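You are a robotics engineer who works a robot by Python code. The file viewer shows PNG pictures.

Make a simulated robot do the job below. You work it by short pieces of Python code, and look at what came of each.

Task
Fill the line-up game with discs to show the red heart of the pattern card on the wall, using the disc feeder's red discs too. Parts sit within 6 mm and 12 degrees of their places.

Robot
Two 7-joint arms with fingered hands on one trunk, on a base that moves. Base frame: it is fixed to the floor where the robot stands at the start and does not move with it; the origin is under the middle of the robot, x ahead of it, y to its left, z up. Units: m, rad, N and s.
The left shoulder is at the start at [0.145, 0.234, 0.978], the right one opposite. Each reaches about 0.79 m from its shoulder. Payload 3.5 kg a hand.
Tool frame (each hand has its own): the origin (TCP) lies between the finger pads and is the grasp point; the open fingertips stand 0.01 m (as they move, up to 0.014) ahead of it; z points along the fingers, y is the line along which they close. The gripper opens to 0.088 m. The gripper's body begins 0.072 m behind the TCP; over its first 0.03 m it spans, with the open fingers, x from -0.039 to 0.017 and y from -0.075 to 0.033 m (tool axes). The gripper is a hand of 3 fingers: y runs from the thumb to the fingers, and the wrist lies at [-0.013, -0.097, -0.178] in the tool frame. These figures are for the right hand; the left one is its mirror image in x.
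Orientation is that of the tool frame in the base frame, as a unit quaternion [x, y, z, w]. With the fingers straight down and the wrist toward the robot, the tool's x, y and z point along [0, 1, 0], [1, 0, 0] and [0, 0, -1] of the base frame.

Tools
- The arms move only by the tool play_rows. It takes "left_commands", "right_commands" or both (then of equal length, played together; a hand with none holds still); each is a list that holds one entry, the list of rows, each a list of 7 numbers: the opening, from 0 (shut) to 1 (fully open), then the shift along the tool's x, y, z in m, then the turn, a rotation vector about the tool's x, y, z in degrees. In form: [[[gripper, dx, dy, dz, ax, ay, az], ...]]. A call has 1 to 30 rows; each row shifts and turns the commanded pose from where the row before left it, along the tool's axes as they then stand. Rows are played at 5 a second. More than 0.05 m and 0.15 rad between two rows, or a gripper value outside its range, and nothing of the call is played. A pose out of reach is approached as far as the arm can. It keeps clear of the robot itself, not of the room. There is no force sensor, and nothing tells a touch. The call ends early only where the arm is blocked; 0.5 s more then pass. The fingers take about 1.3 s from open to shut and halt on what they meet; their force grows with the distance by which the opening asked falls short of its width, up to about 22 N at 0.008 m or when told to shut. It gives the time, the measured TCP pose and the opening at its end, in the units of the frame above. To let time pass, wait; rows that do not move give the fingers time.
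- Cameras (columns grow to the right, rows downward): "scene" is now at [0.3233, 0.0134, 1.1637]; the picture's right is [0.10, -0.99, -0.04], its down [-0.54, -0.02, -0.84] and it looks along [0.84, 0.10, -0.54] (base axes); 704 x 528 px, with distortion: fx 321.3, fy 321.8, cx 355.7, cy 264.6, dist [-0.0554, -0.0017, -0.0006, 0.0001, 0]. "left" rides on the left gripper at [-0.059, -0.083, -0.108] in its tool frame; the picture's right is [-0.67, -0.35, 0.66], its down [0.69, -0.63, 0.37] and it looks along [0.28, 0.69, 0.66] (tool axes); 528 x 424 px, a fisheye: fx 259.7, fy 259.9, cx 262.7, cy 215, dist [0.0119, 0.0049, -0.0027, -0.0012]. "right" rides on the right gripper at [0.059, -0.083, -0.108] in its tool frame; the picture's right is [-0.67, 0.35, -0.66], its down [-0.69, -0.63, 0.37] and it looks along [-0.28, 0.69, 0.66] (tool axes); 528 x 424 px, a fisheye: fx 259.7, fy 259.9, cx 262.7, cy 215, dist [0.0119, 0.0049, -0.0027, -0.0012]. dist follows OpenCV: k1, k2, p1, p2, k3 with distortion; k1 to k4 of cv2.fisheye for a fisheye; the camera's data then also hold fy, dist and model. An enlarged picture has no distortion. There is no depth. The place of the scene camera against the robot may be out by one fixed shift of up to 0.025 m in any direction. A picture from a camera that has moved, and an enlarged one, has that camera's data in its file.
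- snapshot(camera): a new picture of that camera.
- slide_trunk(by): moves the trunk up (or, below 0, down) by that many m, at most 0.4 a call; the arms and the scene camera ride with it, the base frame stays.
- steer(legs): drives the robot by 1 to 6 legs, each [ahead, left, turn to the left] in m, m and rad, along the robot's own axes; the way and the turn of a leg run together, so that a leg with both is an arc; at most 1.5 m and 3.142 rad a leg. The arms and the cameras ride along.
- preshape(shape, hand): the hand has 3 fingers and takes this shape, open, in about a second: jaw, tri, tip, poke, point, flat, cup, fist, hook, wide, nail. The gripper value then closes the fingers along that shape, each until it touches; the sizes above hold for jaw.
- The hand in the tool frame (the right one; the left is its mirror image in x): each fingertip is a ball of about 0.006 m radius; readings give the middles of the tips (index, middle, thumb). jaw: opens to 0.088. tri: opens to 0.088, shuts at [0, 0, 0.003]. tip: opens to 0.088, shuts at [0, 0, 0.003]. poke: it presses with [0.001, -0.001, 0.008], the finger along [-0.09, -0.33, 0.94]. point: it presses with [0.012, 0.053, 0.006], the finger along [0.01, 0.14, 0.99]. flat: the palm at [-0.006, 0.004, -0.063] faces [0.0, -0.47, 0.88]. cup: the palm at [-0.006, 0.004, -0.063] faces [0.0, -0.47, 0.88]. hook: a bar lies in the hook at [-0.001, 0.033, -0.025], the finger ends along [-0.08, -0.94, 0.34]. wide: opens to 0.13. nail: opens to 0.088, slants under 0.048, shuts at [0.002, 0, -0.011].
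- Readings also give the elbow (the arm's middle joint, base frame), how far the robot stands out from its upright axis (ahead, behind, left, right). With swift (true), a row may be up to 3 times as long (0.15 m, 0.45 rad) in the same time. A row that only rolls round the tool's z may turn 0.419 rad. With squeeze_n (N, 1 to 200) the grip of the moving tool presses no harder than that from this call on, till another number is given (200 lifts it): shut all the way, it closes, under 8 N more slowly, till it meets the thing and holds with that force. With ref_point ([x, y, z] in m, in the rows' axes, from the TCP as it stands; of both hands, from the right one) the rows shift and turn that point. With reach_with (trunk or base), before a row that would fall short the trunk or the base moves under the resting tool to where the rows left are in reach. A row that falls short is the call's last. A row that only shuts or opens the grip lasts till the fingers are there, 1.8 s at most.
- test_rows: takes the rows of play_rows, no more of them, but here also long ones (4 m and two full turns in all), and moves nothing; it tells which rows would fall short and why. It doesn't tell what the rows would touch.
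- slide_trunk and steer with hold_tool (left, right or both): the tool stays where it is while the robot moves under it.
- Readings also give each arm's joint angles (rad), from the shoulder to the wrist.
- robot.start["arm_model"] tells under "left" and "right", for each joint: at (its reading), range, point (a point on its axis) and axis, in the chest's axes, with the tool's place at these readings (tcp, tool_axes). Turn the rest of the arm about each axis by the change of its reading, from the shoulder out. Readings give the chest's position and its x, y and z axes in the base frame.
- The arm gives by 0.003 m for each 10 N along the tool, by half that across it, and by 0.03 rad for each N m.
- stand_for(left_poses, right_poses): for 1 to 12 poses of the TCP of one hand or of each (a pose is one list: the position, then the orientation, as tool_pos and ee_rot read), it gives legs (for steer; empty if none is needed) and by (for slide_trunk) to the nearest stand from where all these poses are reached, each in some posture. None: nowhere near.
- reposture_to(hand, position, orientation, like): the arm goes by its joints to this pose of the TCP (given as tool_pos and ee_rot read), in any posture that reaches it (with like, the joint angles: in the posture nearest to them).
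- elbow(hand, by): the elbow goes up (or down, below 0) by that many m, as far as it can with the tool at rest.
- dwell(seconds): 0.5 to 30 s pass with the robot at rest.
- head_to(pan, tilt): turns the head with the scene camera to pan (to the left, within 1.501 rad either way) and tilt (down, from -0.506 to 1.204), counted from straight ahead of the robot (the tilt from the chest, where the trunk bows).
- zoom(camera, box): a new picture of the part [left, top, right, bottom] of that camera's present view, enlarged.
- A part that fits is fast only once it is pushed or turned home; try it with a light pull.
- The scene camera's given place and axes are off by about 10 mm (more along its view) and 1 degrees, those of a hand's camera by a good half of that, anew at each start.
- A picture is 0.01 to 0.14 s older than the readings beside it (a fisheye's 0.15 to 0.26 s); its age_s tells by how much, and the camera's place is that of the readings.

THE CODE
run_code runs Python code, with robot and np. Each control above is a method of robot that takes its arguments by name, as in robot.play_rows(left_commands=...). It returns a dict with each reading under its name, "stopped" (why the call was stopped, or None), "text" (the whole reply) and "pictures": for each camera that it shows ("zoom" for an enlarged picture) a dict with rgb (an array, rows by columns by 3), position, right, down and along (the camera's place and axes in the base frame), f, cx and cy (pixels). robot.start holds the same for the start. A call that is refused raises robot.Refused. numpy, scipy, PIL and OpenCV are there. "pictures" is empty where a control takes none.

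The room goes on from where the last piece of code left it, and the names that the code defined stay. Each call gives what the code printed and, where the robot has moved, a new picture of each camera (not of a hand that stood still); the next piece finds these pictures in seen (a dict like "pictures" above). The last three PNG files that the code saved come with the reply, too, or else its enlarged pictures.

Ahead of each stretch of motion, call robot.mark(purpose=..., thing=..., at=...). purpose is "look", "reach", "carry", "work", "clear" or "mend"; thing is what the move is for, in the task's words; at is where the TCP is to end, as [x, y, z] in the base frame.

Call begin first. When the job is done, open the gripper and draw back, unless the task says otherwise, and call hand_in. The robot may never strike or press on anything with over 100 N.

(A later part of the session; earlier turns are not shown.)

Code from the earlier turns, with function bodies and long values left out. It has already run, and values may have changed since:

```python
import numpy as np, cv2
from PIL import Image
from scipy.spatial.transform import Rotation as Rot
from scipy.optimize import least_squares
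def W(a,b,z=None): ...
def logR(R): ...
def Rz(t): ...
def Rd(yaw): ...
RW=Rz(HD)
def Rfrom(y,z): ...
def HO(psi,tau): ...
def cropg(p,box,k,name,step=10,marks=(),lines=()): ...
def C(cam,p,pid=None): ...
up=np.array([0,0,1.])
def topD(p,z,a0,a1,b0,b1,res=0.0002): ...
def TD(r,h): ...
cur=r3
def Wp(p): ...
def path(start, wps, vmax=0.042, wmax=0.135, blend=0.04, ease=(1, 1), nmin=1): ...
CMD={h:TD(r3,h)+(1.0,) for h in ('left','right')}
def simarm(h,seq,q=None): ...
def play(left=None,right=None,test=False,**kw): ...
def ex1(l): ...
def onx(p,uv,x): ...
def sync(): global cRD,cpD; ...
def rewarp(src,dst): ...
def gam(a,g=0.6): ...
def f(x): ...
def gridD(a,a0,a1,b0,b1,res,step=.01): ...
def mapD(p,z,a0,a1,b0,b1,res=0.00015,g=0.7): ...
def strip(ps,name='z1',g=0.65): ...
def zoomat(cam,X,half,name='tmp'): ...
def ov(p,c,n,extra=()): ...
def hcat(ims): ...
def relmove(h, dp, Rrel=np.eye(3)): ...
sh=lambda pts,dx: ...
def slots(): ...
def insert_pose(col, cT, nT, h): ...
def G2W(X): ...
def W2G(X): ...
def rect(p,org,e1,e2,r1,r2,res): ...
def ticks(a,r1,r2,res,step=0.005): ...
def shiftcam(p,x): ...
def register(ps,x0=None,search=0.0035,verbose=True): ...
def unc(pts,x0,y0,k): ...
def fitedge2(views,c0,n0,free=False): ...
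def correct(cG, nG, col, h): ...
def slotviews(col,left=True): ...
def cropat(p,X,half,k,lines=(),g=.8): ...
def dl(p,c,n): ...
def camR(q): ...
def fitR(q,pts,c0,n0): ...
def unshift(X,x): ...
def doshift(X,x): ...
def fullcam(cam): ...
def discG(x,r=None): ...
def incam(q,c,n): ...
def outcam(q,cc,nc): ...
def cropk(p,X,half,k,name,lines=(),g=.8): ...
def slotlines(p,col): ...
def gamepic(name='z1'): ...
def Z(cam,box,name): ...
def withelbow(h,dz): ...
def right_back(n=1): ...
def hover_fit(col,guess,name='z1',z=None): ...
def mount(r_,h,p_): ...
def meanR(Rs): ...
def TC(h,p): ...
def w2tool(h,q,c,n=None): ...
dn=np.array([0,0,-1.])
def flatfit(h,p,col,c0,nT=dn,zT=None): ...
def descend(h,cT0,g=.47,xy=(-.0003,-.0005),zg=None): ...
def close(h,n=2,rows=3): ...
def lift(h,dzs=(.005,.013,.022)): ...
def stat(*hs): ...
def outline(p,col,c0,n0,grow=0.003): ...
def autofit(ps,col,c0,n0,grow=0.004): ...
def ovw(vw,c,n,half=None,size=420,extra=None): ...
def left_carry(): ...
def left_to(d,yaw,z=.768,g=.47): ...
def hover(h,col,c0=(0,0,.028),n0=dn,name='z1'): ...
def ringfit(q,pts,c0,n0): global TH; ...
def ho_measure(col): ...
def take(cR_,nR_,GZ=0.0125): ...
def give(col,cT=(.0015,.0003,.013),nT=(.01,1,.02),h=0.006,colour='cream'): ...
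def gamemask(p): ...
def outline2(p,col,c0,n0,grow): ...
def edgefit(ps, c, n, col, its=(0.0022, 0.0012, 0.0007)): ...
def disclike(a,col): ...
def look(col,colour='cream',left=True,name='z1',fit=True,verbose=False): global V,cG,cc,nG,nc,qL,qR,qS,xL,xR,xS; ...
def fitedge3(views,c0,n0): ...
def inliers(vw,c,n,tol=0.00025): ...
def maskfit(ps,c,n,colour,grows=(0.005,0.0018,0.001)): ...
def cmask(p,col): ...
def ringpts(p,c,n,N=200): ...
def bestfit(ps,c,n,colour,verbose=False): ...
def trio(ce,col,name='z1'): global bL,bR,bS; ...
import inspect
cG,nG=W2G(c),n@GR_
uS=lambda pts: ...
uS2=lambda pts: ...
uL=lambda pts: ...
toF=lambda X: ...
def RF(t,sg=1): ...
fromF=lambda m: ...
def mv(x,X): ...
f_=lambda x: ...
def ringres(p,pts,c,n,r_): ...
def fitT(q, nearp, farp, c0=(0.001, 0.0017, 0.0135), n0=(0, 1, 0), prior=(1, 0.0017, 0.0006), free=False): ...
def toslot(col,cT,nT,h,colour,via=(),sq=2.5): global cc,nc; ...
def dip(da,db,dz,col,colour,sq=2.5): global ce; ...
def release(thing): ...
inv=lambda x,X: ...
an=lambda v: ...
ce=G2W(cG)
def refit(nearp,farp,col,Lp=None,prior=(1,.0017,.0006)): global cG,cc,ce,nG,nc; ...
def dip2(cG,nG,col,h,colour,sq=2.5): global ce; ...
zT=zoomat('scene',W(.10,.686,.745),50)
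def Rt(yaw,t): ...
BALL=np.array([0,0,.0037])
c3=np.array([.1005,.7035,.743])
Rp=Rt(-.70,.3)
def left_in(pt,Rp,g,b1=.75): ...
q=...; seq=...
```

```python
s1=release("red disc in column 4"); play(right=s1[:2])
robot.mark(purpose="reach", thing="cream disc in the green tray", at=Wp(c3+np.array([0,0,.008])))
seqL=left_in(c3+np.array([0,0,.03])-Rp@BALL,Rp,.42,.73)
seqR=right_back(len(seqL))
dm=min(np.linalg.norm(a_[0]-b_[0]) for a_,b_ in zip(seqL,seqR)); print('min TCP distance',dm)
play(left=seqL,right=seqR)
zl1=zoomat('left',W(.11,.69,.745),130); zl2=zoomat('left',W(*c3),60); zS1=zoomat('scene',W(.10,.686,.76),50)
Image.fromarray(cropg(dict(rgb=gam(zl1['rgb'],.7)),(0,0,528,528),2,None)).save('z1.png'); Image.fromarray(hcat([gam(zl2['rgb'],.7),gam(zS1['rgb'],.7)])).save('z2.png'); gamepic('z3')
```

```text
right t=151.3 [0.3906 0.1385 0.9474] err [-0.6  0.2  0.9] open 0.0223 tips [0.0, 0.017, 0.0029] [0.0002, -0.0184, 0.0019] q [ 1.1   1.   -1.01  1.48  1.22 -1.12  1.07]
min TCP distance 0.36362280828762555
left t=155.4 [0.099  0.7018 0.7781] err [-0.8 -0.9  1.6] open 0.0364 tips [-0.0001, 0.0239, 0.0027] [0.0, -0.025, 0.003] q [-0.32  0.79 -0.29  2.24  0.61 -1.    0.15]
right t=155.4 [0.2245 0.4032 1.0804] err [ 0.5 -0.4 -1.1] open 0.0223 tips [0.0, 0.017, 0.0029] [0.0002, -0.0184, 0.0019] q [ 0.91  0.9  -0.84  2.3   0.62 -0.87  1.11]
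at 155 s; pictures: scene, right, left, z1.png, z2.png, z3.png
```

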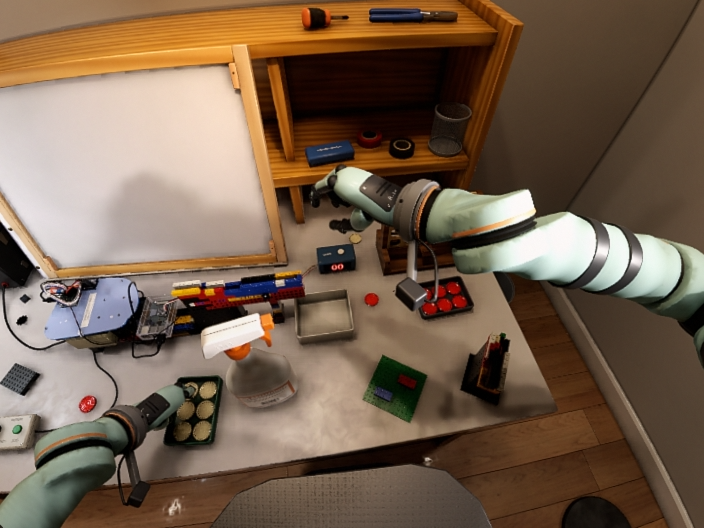

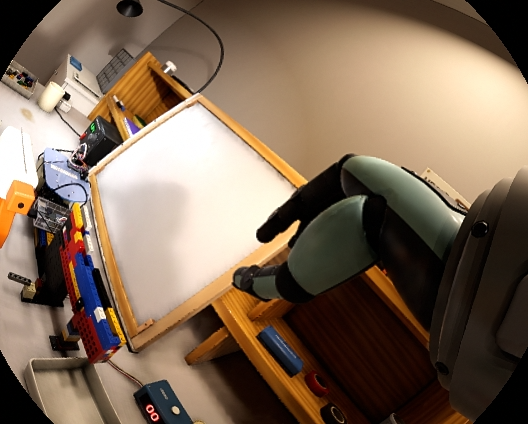

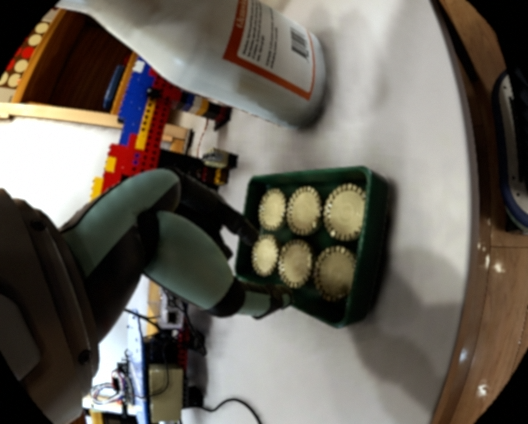

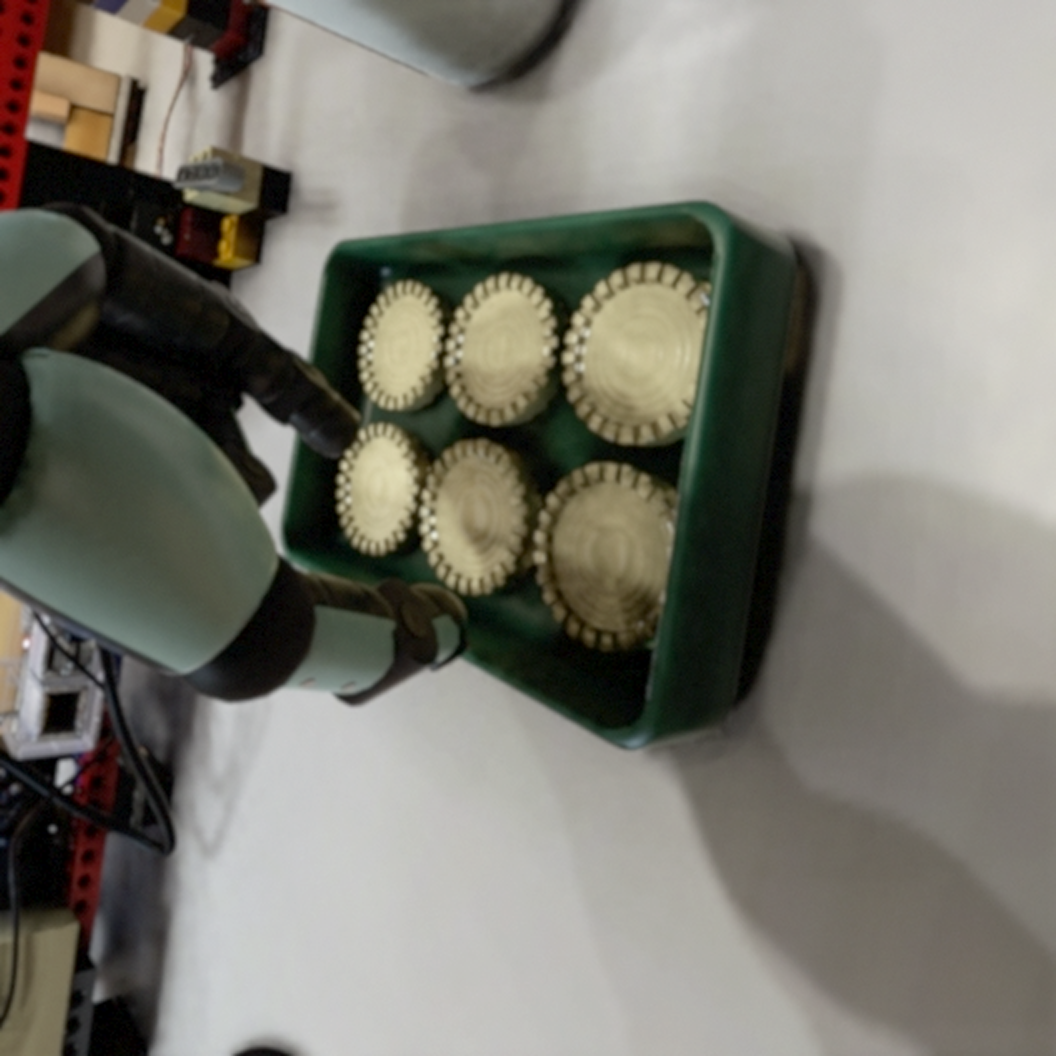

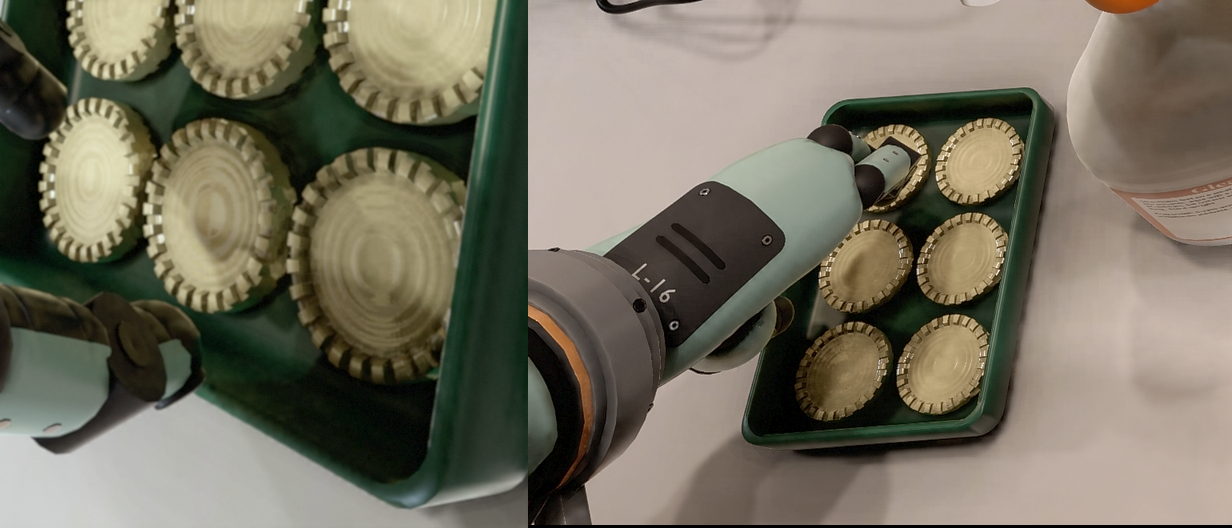

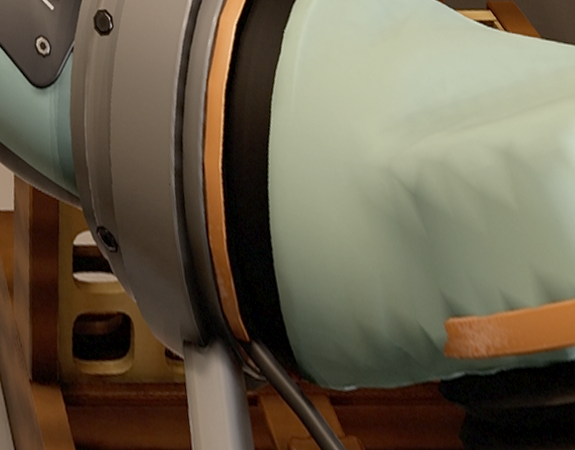

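```python
def HC(h,p,pose=None):
    # hand camera placed by the commanded pose (base frame)
    q=TC(h,p); P_,R_=(pose or CMD[h])[:2]; M=RW@R_; o=dict(q); o['position']=W(*(P_+R_@q['position']))
    for k in ('right','down','along'): o[k]=M@q[k]
    return o
zl3=zoomat('left',W(.10,.69,.75),88)
hl=HC('left',zl3); hl2=HC('left',zl2)
A=mapD(hl,.7455,.03,.18,.63,.75,res=.00017); B=mapD(C('scene',zT),.745,.03,.18,.63,.75,res=.00017)
Image.fromarray(hcat([A,B])).save('z1.png')
Image.fromarray(cropg(dict(rgb=gam(zl3['rgb'],.55)),(60,40,500,500),2.4,None)).save('z2.png')
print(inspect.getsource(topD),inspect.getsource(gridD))
```

```text
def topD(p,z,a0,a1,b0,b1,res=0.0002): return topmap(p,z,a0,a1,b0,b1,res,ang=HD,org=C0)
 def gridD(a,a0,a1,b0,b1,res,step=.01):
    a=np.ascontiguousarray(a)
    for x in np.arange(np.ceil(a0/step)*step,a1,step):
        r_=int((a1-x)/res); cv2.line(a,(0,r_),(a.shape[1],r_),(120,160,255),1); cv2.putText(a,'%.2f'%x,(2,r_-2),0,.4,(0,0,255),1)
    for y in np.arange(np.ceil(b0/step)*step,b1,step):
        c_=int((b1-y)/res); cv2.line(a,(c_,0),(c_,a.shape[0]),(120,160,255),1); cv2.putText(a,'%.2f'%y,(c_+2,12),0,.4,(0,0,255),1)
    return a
at 155 s; pictures: z1.png, z2.png
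```

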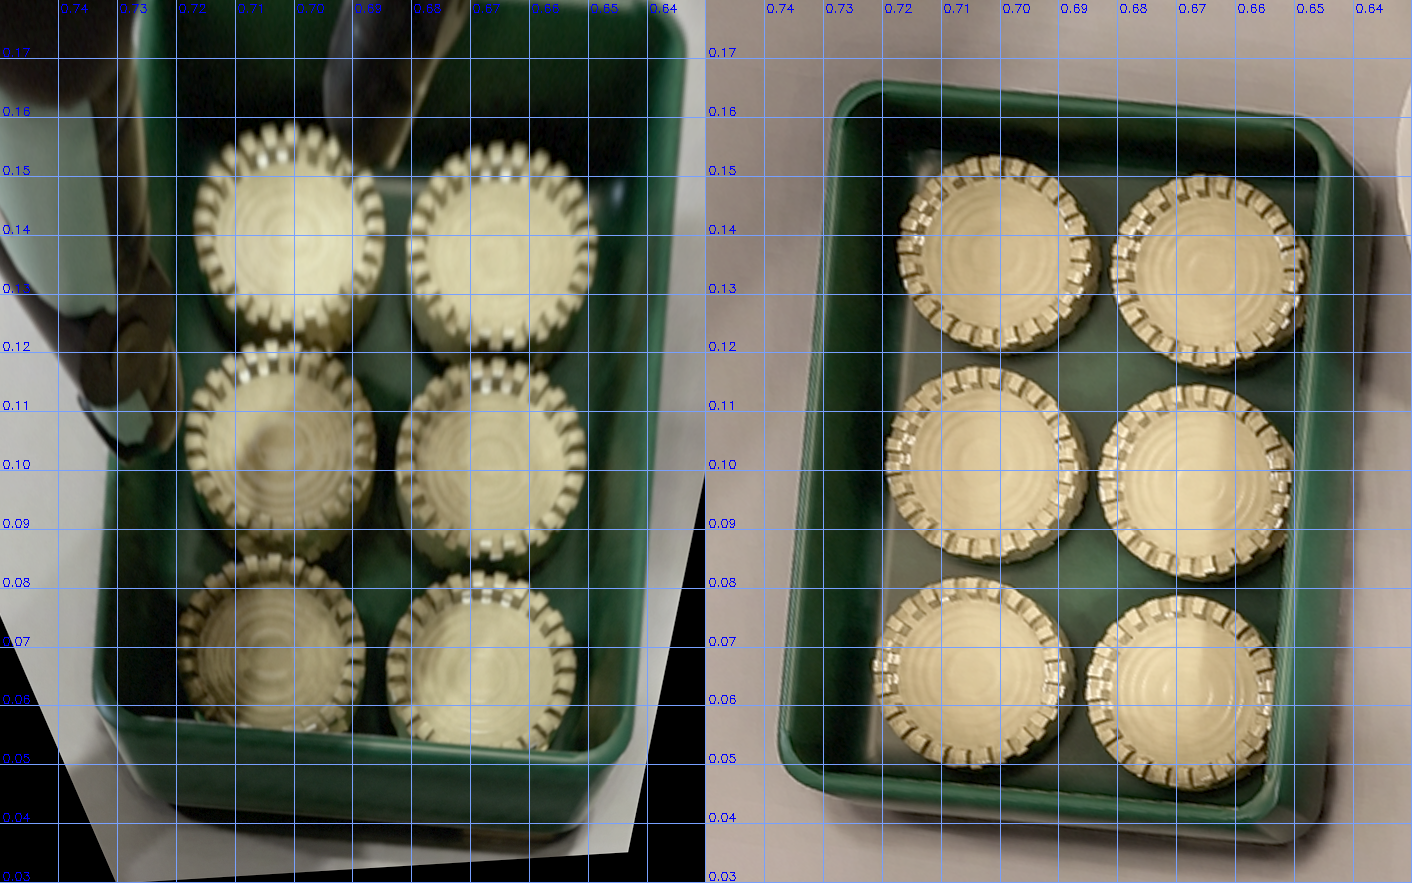

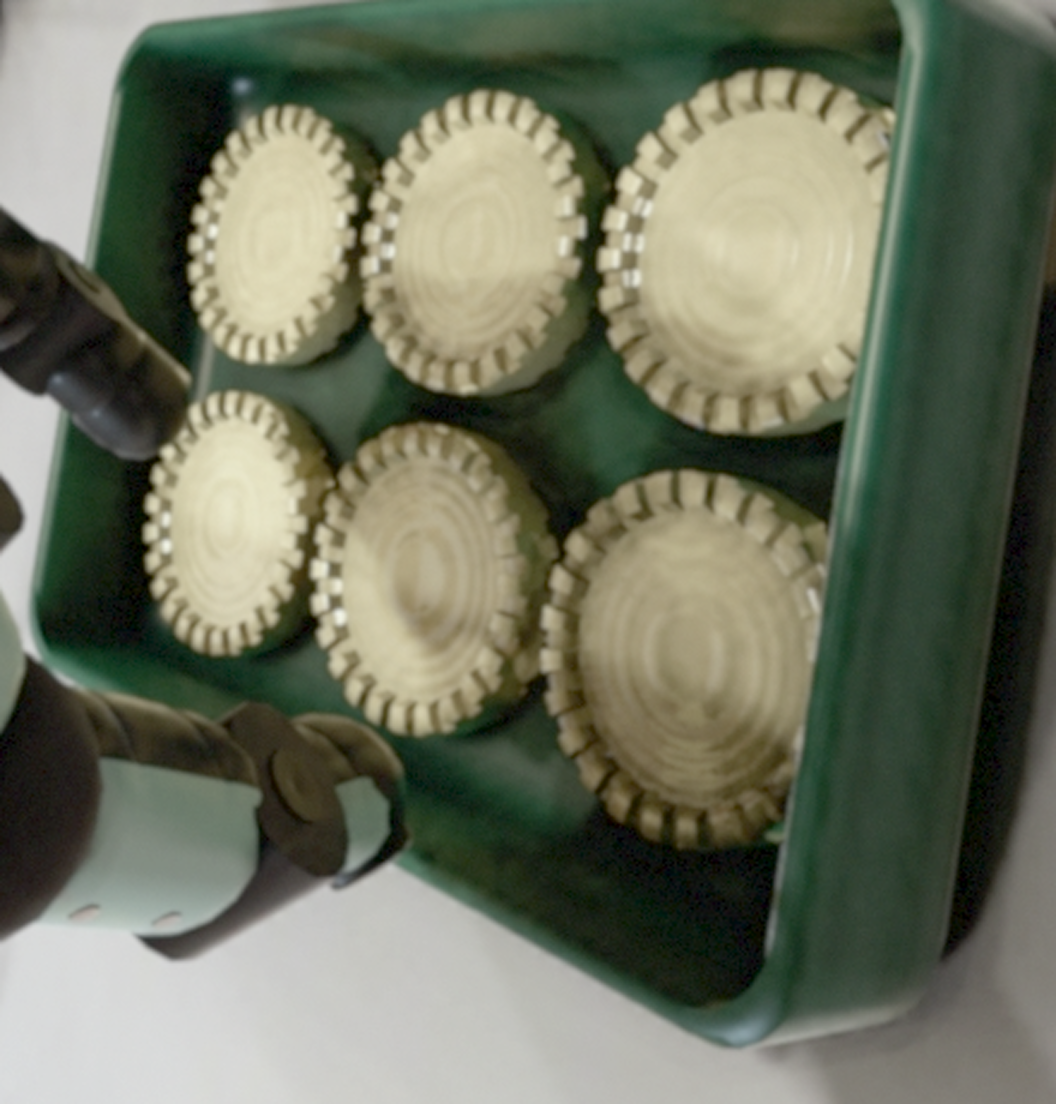

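```python
rings={2:[(190,250),(205,175),(240,125),(290,104),(335,140),(357,205),(345,280),(305,345),(255,364),(205,325)],
4:[(362,255),(385,170),(430,112),(490,90),(545,125),(580,195),(580,260),(545,330),(490,385),(445,392),(385,345)],
6:[(600,260),(625,175),(680,105),(770,68),(850,90),(610,320),(660,400),(740,432),(810,410),(850,370)],
1:[(144,540),(155,470),(195,405),(240,391),(285,425),(308,490),(300,565),(265,635),(215,655),(160,610)],
3:[(312,570),(330,495),(375,440),(425,422),(480,455),(518,530),(520,610),(495,680),(430,735),(365,712),(320,640)],
5:[(542,650),(555,560),(610,495),(690,470),(760,495),(815,575),(560,740),(620,820),(700,848),(770,825)]}
rings={k:unc(v,60,40,2.4) for k,v in rings.items()}
grid={1:(36,18),2:(36,-18),3:(0,18),4:(0,-18),5:(-36,18),6:(-36,-18)}
def tpose(x): return np.array(x[:3]),Rot.from_rotvec([x[4],x[5],0]).as_matrix()@Rz(x[3])
def f_(x,st):
    o,M=tpose(x)
    return np.concatenate([ringres(hl,v,W(*(o+M@np.array([*grid[k],0])*1e-3)),RW@M[:,2],x[6]) for k,v in rings.items()]+[x[4:6]/st])
for st in (1e-4,.05):
    so=least_squares(f_,[.103,.684,.7455,-.05,0,0,.016],args=(st,),x_scale=[1e-3]*3+[.01]*3+[1e-3],loss='soft_l1'); print(np.round(so.x,4),np.sqrt((so.fun**2).mean()))
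xT=so.x; o,M=tpose(xT)
for k in grid: print(k,np.round(o+M@np.array([*grid[k],0])*1e-3,4))
print(TD(cur,'left')[0]-CMD['left'][0],logR(TD(cur,'left')[1]@CMD['left'][1].T))
```

```text
[ 0.1046  0.6844  0.7447 -0.0524  0.     -0.      0.0163] 2.107382723326437
[ 0.1045  0.6843  0.7447 -0.0456  0.0305 -0.0083  0.0163] 1.7178217996136866
1 [0.1413 0.7006 0.7455]
2 [0.1397 0.6647 0.7444]
3 [0.1054 0.7023 0.7453]
4 [0.1037 0.6663 0.7442]
5 [0.0694 0.7039 0.745 ]
6 [0.0678 0.668  0.7439]
[-0.0008 -0.0009  0.0016] [-0.0018  0.0052 -0.0046]
at 155 s; pictures: none, as the robot has not moved
```

```python
sT=C('scene',zT); sT=dict(sT); sT['position']=sT['position']+RW@np.array([.0052,-.0014,0])
hl1=HC('left',zl1)
ims=[]
for z_ in (.757,.761):
    ims+=[mapD(hl1,z_,.035,.18,.63,.745,res=.0003,g=.55),mapD(sT,z_,.035,.18,.63,.745,res=.0003,g=.55)]
Image.fromarray(hcat(ims)).save('z1.png')
q=TC('left',zl2); p0,R0,_=CMD['left']
c,n,e,vw=edgefit([q],R0.T@(np.array([.1054,.7023,.742])-p0),R0.T@up,'cream'); print(p0+R0@c,R0@n,e)
Image.fromarray(ovw(vw,c,n,size=600)[0]).save('z2.png')
```

```text
[0.1037 0.7023 0.7435] [-0.076  -0.0123  0.997 ] 0.04601337285115483
at 155 s; pictures: z1.png, z2.png
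```

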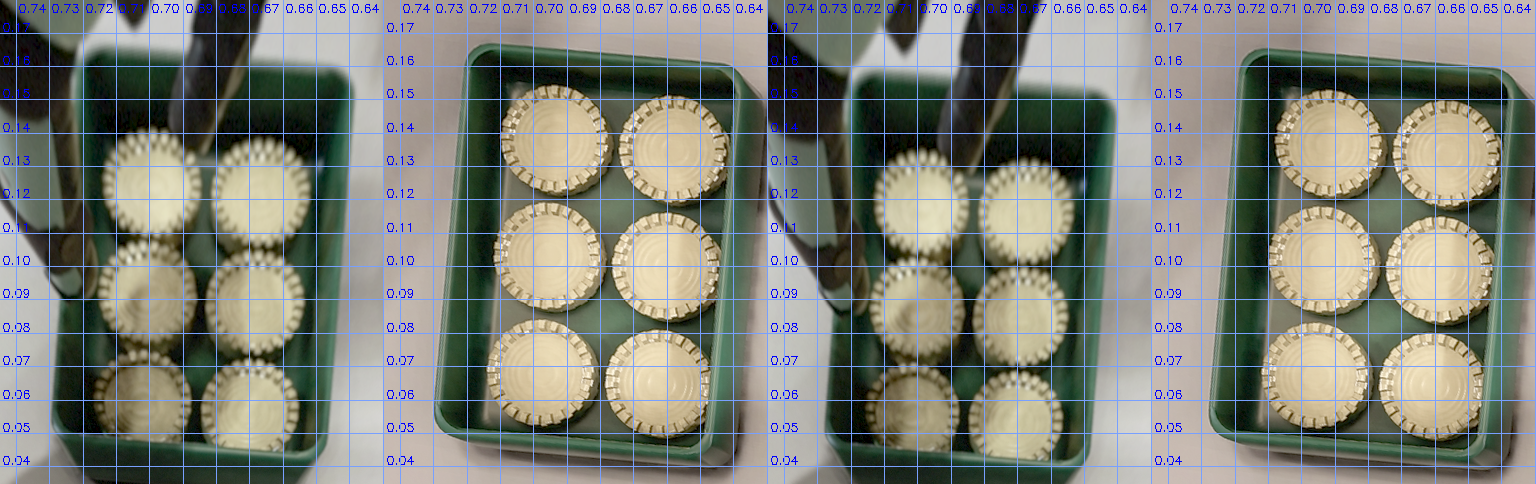

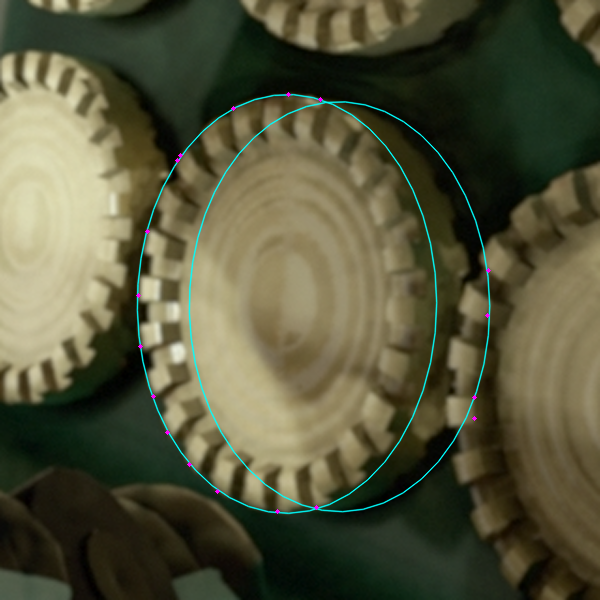

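```python
ex=np.array([np.cos(-.052),np.sin(-.052),0]); ey=np.array([-ex[1],ex[0],0])
c3=np.array([.1042,.7023,0]); Rp=Rt(-.78,.22)
BL=np.array([-.0003,-.0005,.0033])
tgt=c3+ex*.0003-ey*.0022+up*.7555
pg=tgt-Rp@BL
play(left=path(CMD['left'],[(pg+up*.010,Rp,.42),(pg,Rp,.42)],vmax=.009,wmax=.06,blend=.003))
def tipsmap(h,z_,cen,half=.04,name='z1',hw=70):
    global zl2,hl2
    zl2=zoomat(h,W(*cen[:2],z_),hw); hl2=HC(h,zl2); p0,R0,_=CMD[h]; res=.00013
    a0,a1,b0,b1=cen[0]-half,cen[0]+half,cen[1]-half,cen[1]+half
    A=mapD(hl2,z_,a0,a1,b0,b1,res=res,g=.55); off=np.array([-.0003,-.0005,0]) if h=='left' else np.array([0,.0012,0])
    for t_ in cur[h+'_fingertips'][::2]:
        X=p0+R0@(np.array(t_)+off); print('tip',np.round(X,4)); cv2.circle(A,(int((b1-X[1])/res),int((a1-X[0])/res)),int(.0066/res),(0,255,255),1)
    Image.fromarray(hcat([A,cropg(dict(rgb=gam(zl2['rgb'],.55)),(0,0,528,528),1.5,None)])).save(name+'.png')
tipsmap('left',.7462,c3)
Image.fromarray(gam(zoomat('scene',W(.10,.7,.75),44)['rgb'],.6)).save('z2.png')
```

```text
left t=156.9 [0.1036 0.7001 0.7597] err [-0.9  0.6  0.9] open 0.0365 tips [-0.0001, 0.0239, 0.0027] [0.0, -0.025, 0.003] q [-0.26  0.87 -0.35  2.14  0.74 -0.88  0.05]
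tip [0.1212 0.6831 0.7561]
tip [0.0866 0.7176 0.7558]
at 157 s; pictures: scene, left, z1.png, z2.png
```

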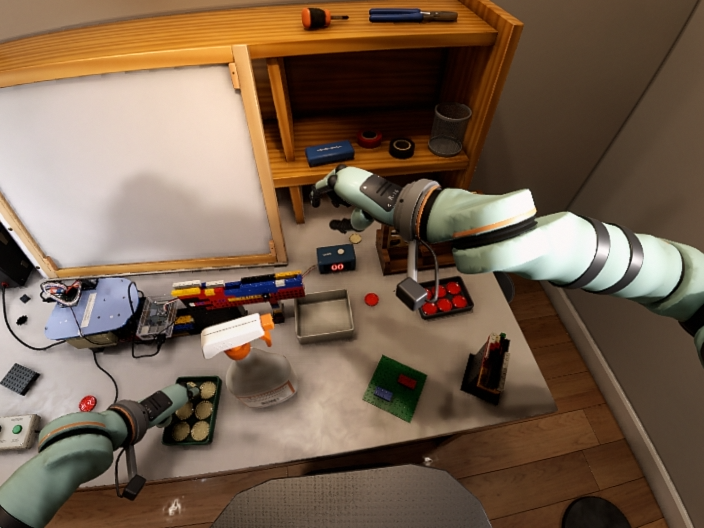

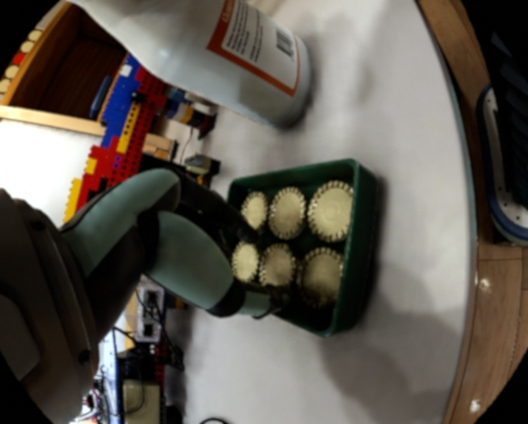

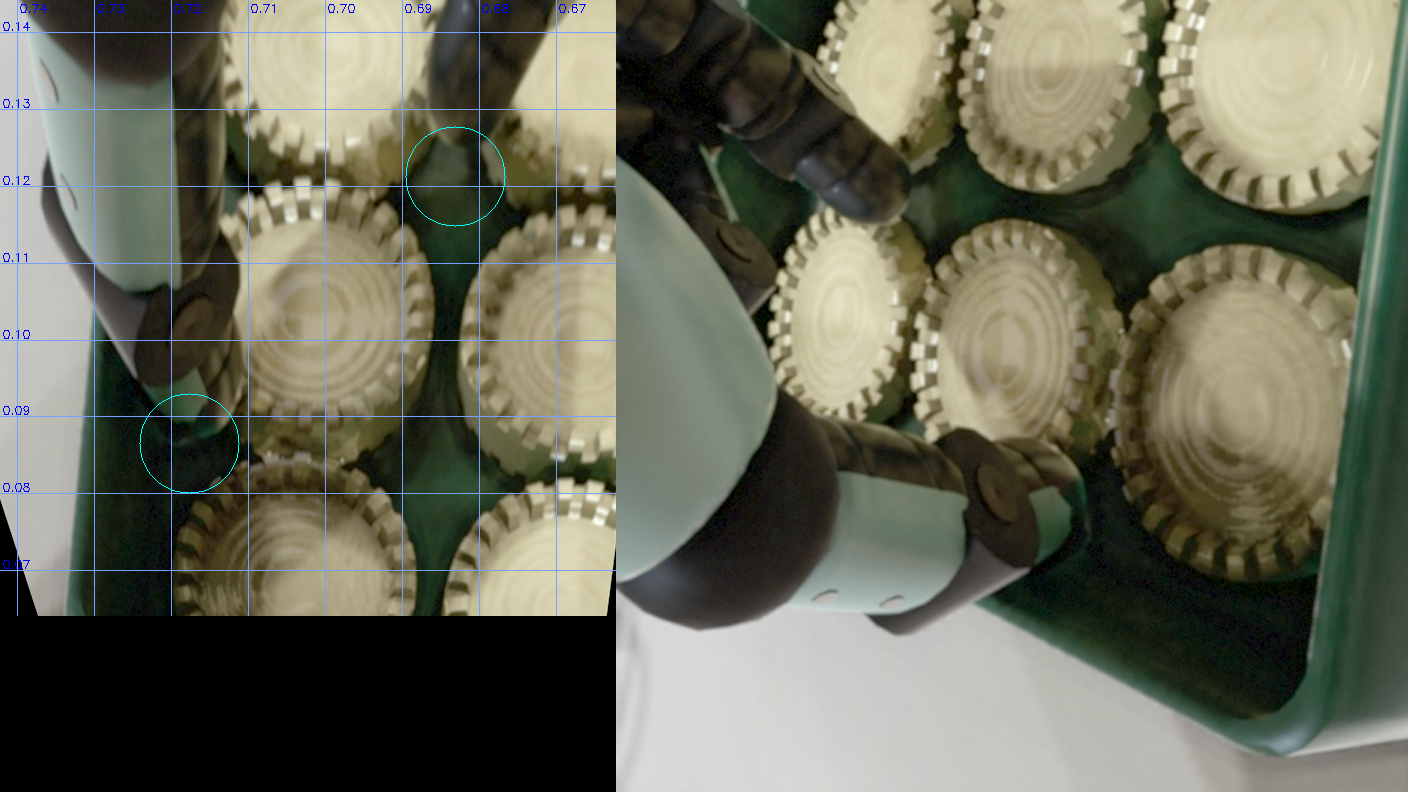

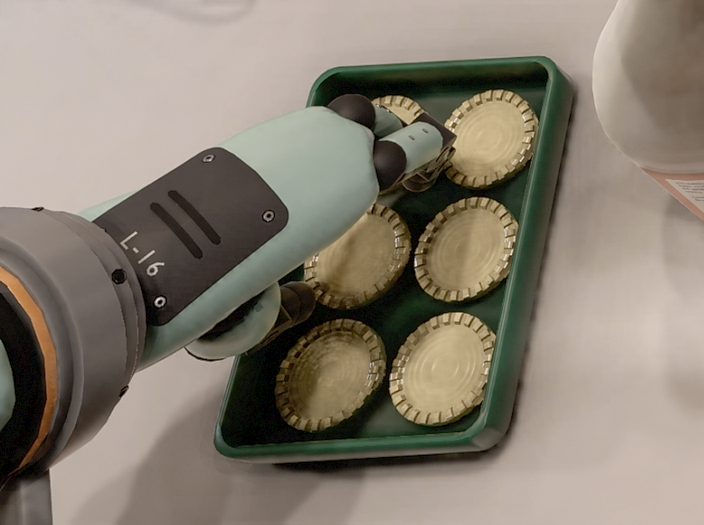

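```python
p,R,g=CMD['left']; l=np.array([.0005,-.0009,0])
play(left=[(p+l+[0,0,-.002],R,g),(p+l+[0,0,-.0045],R,g),(p+l+[0,0,-.006],R,g)])
tipsmap('left',.7462,c3)
Image.fromarray(gam(zoomat('scene',W(.10,.7,.75),44)['rgb'],.6)).save('z2.png')
```

```text
left t=158.0 [0.1032 0.6982 0.7536] err [-1.7 -0.3  0.8] open 0.0363 tips [-0.0001, 0.0239, 0.0027] [0.0, -0.025, 0.003] q [-0.25  0.86 -0.35  2.12  0.74 -0.87  0.04]
tip [0.1217 0.6822 0.7501]
tip [0.0871 0.7167 0.7498]
at 158 s; pictures: scene, left, z1.png, z2.png
```

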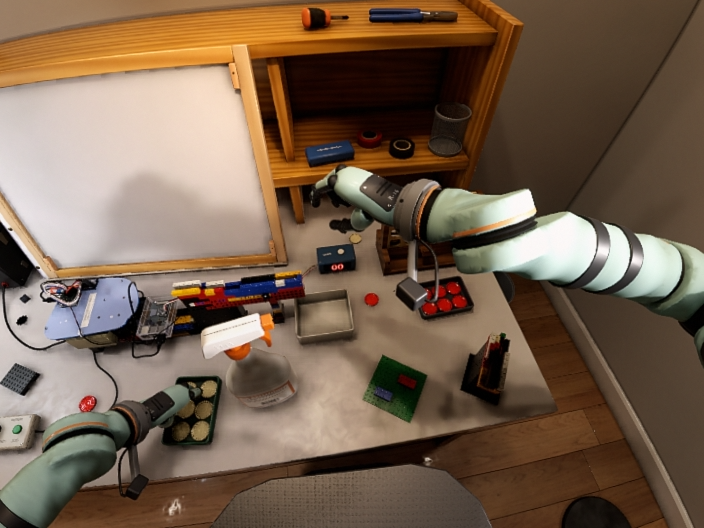

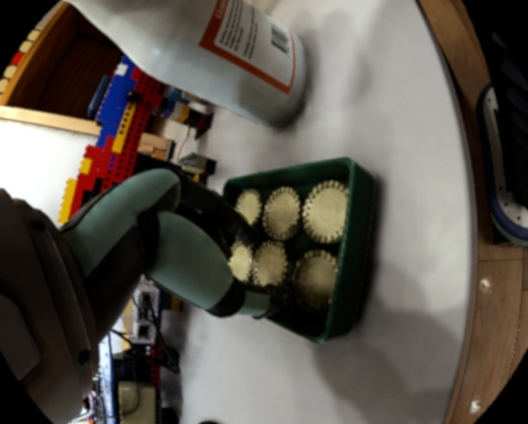

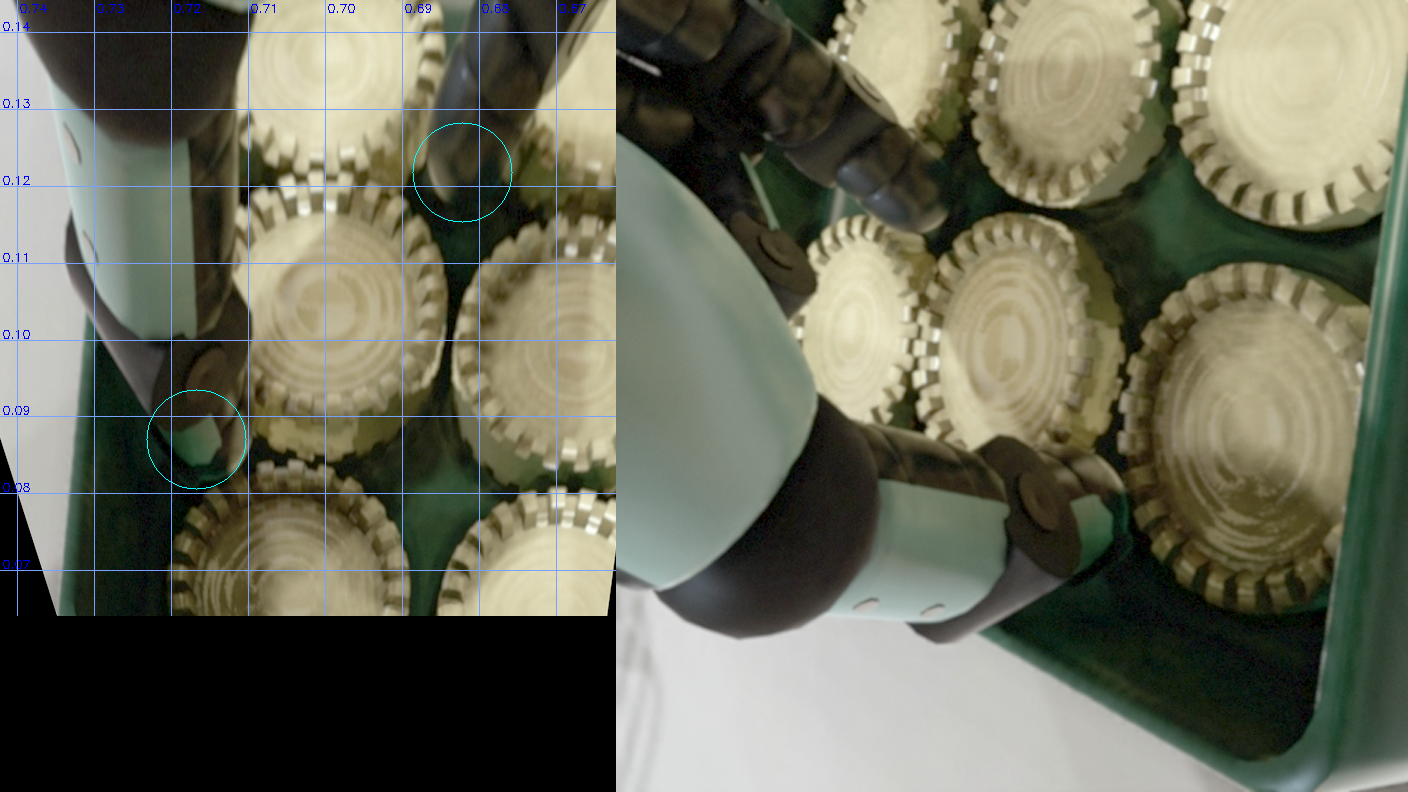

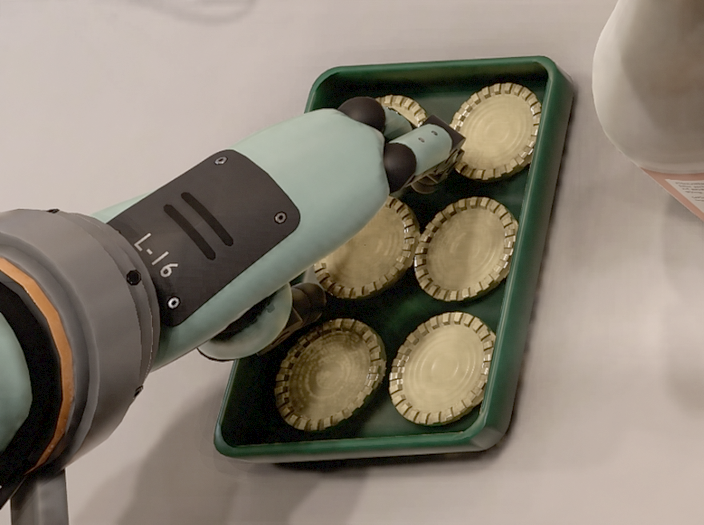

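```python
p,R,g=CMD['left']
play(left=[(p,R,0)]*2,squeeze_n=1.5)
tipsmap('left',.7462,c3)
def gripzoom(h='left'):
    p0,R0,_=CMD[h]; return zoomat(h,W(*(p0+R0@np.array([0,0,.006]))),50)
zg0=gripzoom(); Image.fromarray(cropg(dict(rgb=gam(zg0['rgb'],.55)),(0,0,528,528),2,None)).save('z2.png')
```

```text
left t=159.0 [0.1032 0.6985 0.7534] err [-1.8 -0.   0.6] open 0.0318 tips [-0.0014, 0.0215, 0.0027] [-0.0009, -0.0207, 0.0015] q [-0.25  0.86 -0.35  2.12  0.74 -0.87  0.04]
tip [0.1191 0.683  0.7498]
tip [0.0893 0.7128 0.7511]
at 159 s; pictures: scene, left, z1.png, z2.png
```

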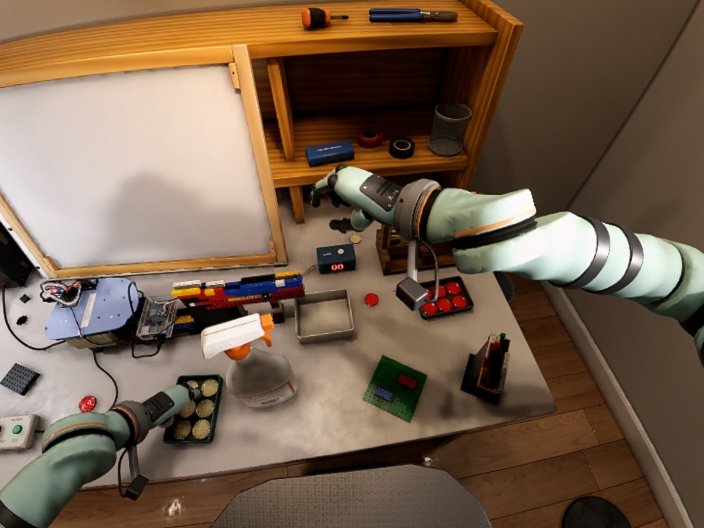

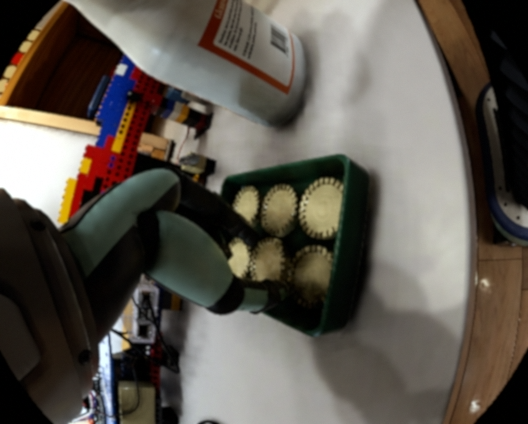

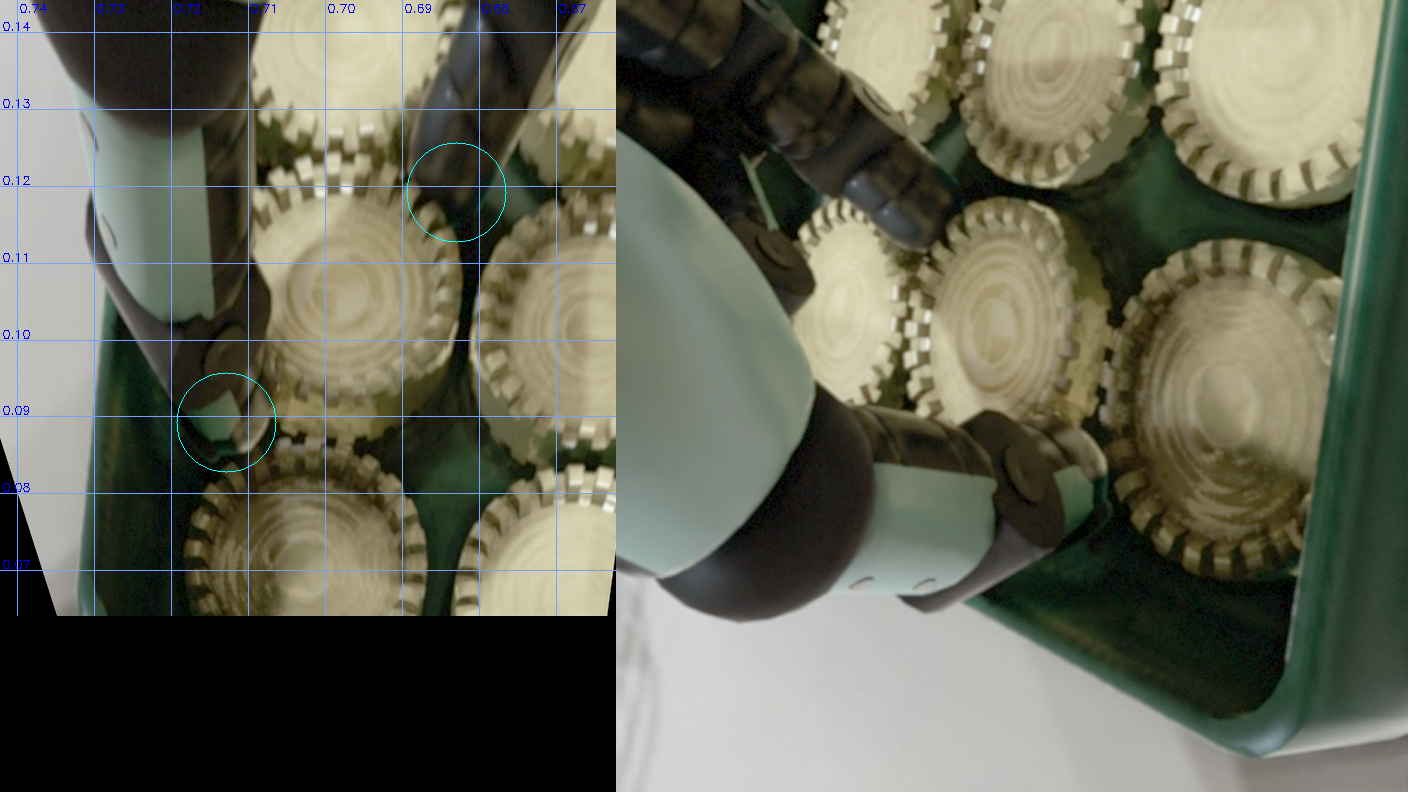

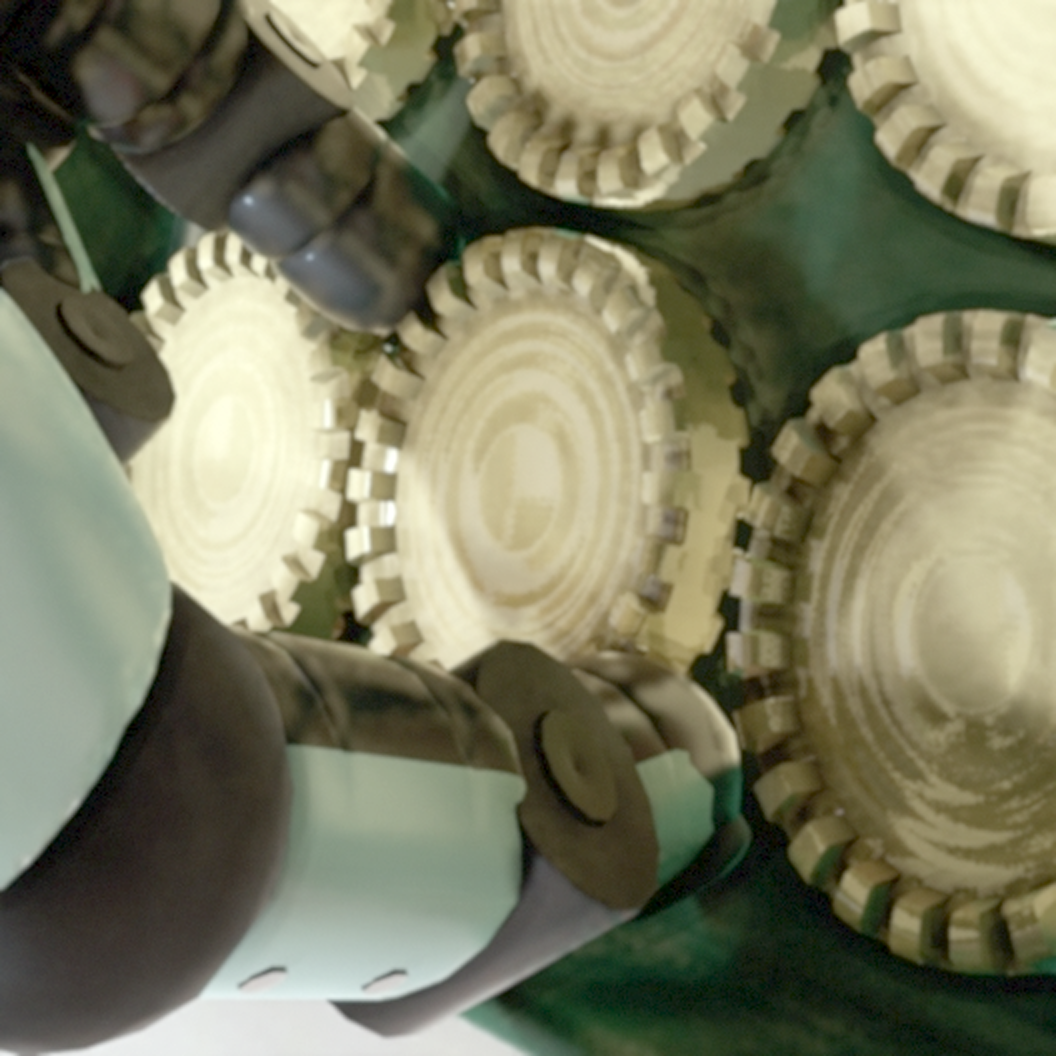

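```python
def topfit(h,z_,pts,c0,nT,r_=.0160,freen=False):
    # a disc from points on the outer edge of its top ring; gives the centre of the disc (tool frame)
    q=TC(h,z_); nT=np.array(nT,float); u=np.cross(nT,[1,.1,.2]); u/=np.linalg.norm(u); v=np.cross(nT,u)
    def un(x): n=nT+x[3]*u+x[4]*v; return x[:3],n/np.linalg.norm(n)
    so=least_squares(lambda x:np.concatenate([ringres(q,pts,un(x)[0]+un(x)[1]*.0029,un(x)[1],r_),x[3:]/(.1 if freen else .002)]),list(c0)+[0,0],x_scale=[1e-3]*3+[.05]*2,loss='soft_l1')
    c,n=un(so.x); print('disc in tool',np.round(c*1e3,2),np.round(n,3),'rms %.2f'%np.sqrt((so.fun**2).mean())); return c,n
pts=unc([(348,490),(355,420),(375,370),(400,325),(430,280),(465,245),(520,228),(580,232),(625,250),(655,295),(682,380),(690,455),(688,525),(672,600),(347,545),(355,600),(375,650)],0,0,2)
p0,R0,_=CMD['left']
c,n=topfit('left',zg0,pts,[0,0,.008],R0.T@up); print(p0+R0@c)
c,n=topfit('left',zg0,pts,[0,0,.008],R0.T@up,freen=True); print(p0+R0@c,R0@n)
Image.fromarray(ovw([(TC('left',zg0),pts)],c,n,size=700)[0]).save('z1.png')
zS1=zoomat('scene',W(.10,.7,.75),44); sT2=dict(C('scene',zS1)); sT2['position']=sT2['position']+RW@np.array([.0052,-.0014,0])
Image.fromarray(hcat([mapD(sT2,.757,.035,.18,.63,.745,res=.0002,g=.55),mapD(sT,.757,.035,.18,.63,.745,res=.0002,g=.55)])).save('z2.png')
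```

```text
disc in tool [-2.01 -0.29  6.7 ] [ 0.218 -0.    -0.976] rms 1.69
[0.1044 0.6984 0.7458]
disc in tool [ 0.04  3.32 10.88] [ 0.182 -0.016 -0.983] rms 1.41
[0.109  0.6979 0.7422] [-0.0377 -0.0153  0.9992]
at 159 s; pictures: z1.png, z2.png
```

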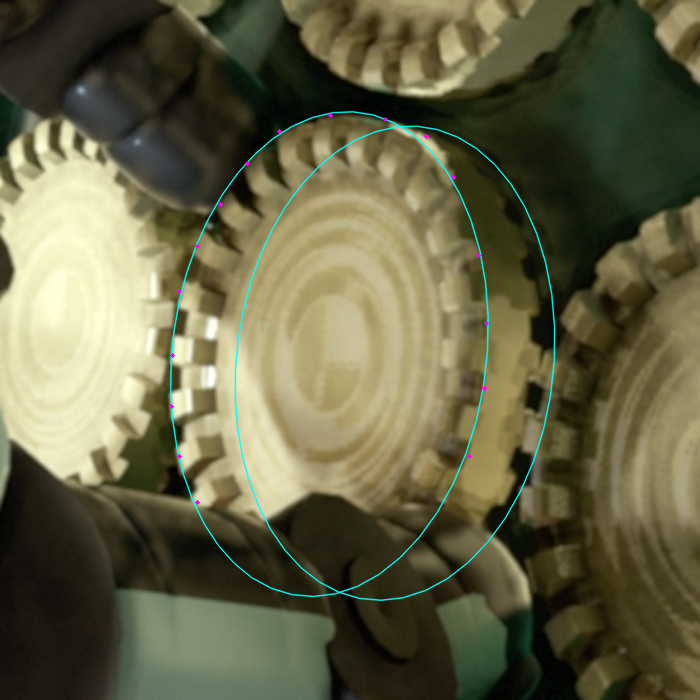

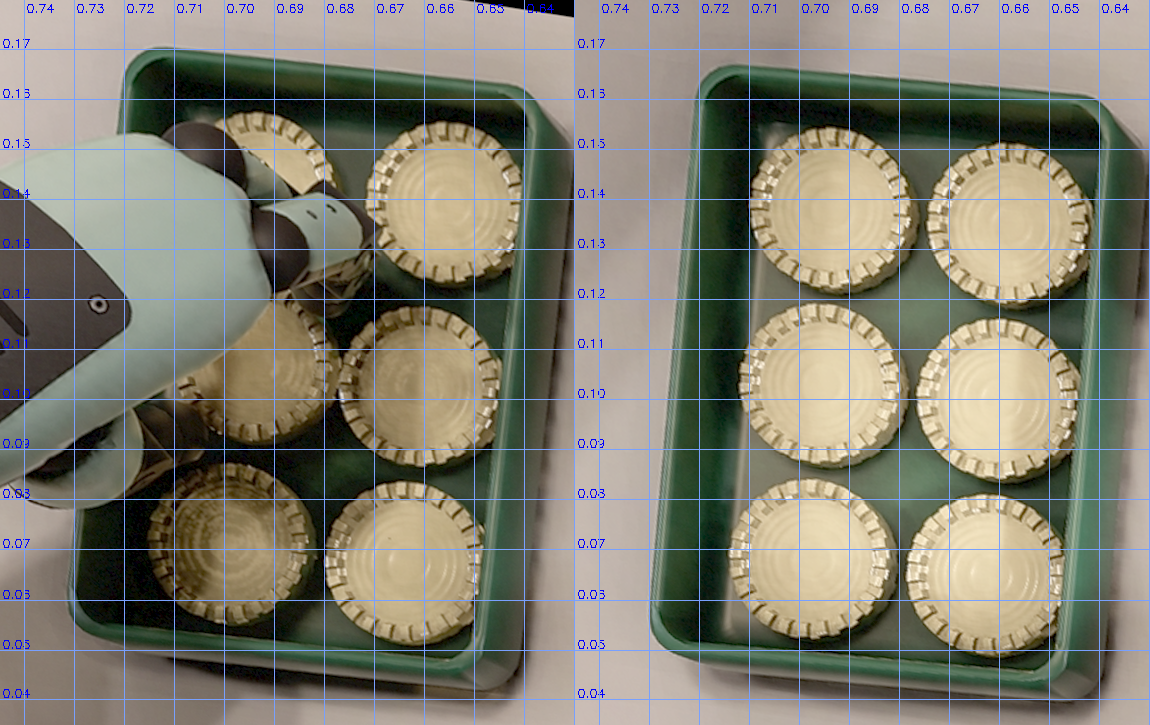

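```python
DB={'left':.0038,'right':.0025}
def TCb(h,p):
    q=TC(h,p); q['position']=q['position']+DB[h]*q['along']; return q
def HC(h,p,pose=None):
    q=TCb(h,p); P_,R_=(pose or CMD[h])[:2]; M=RW@R_; o=dict(q); o['position']=W(*(P_+R_@q['position']))
    for k in ('right','down','along'): o[k]=M@q[k]
    return o
zl1=zoomat('left',W(.115,.69,.75),115); hl1=HC('left',zl1)
Image.fromarray(hcat([mapD(hl1,.748,.035,.18,.63,.745,res=.0002,g=.55),mapD(hl1,.7595,.035,.18,.63,.745,res=.0002,g=.55)])).save('z1.png')
```

```text
at 159 s; pictures: z1.png
```

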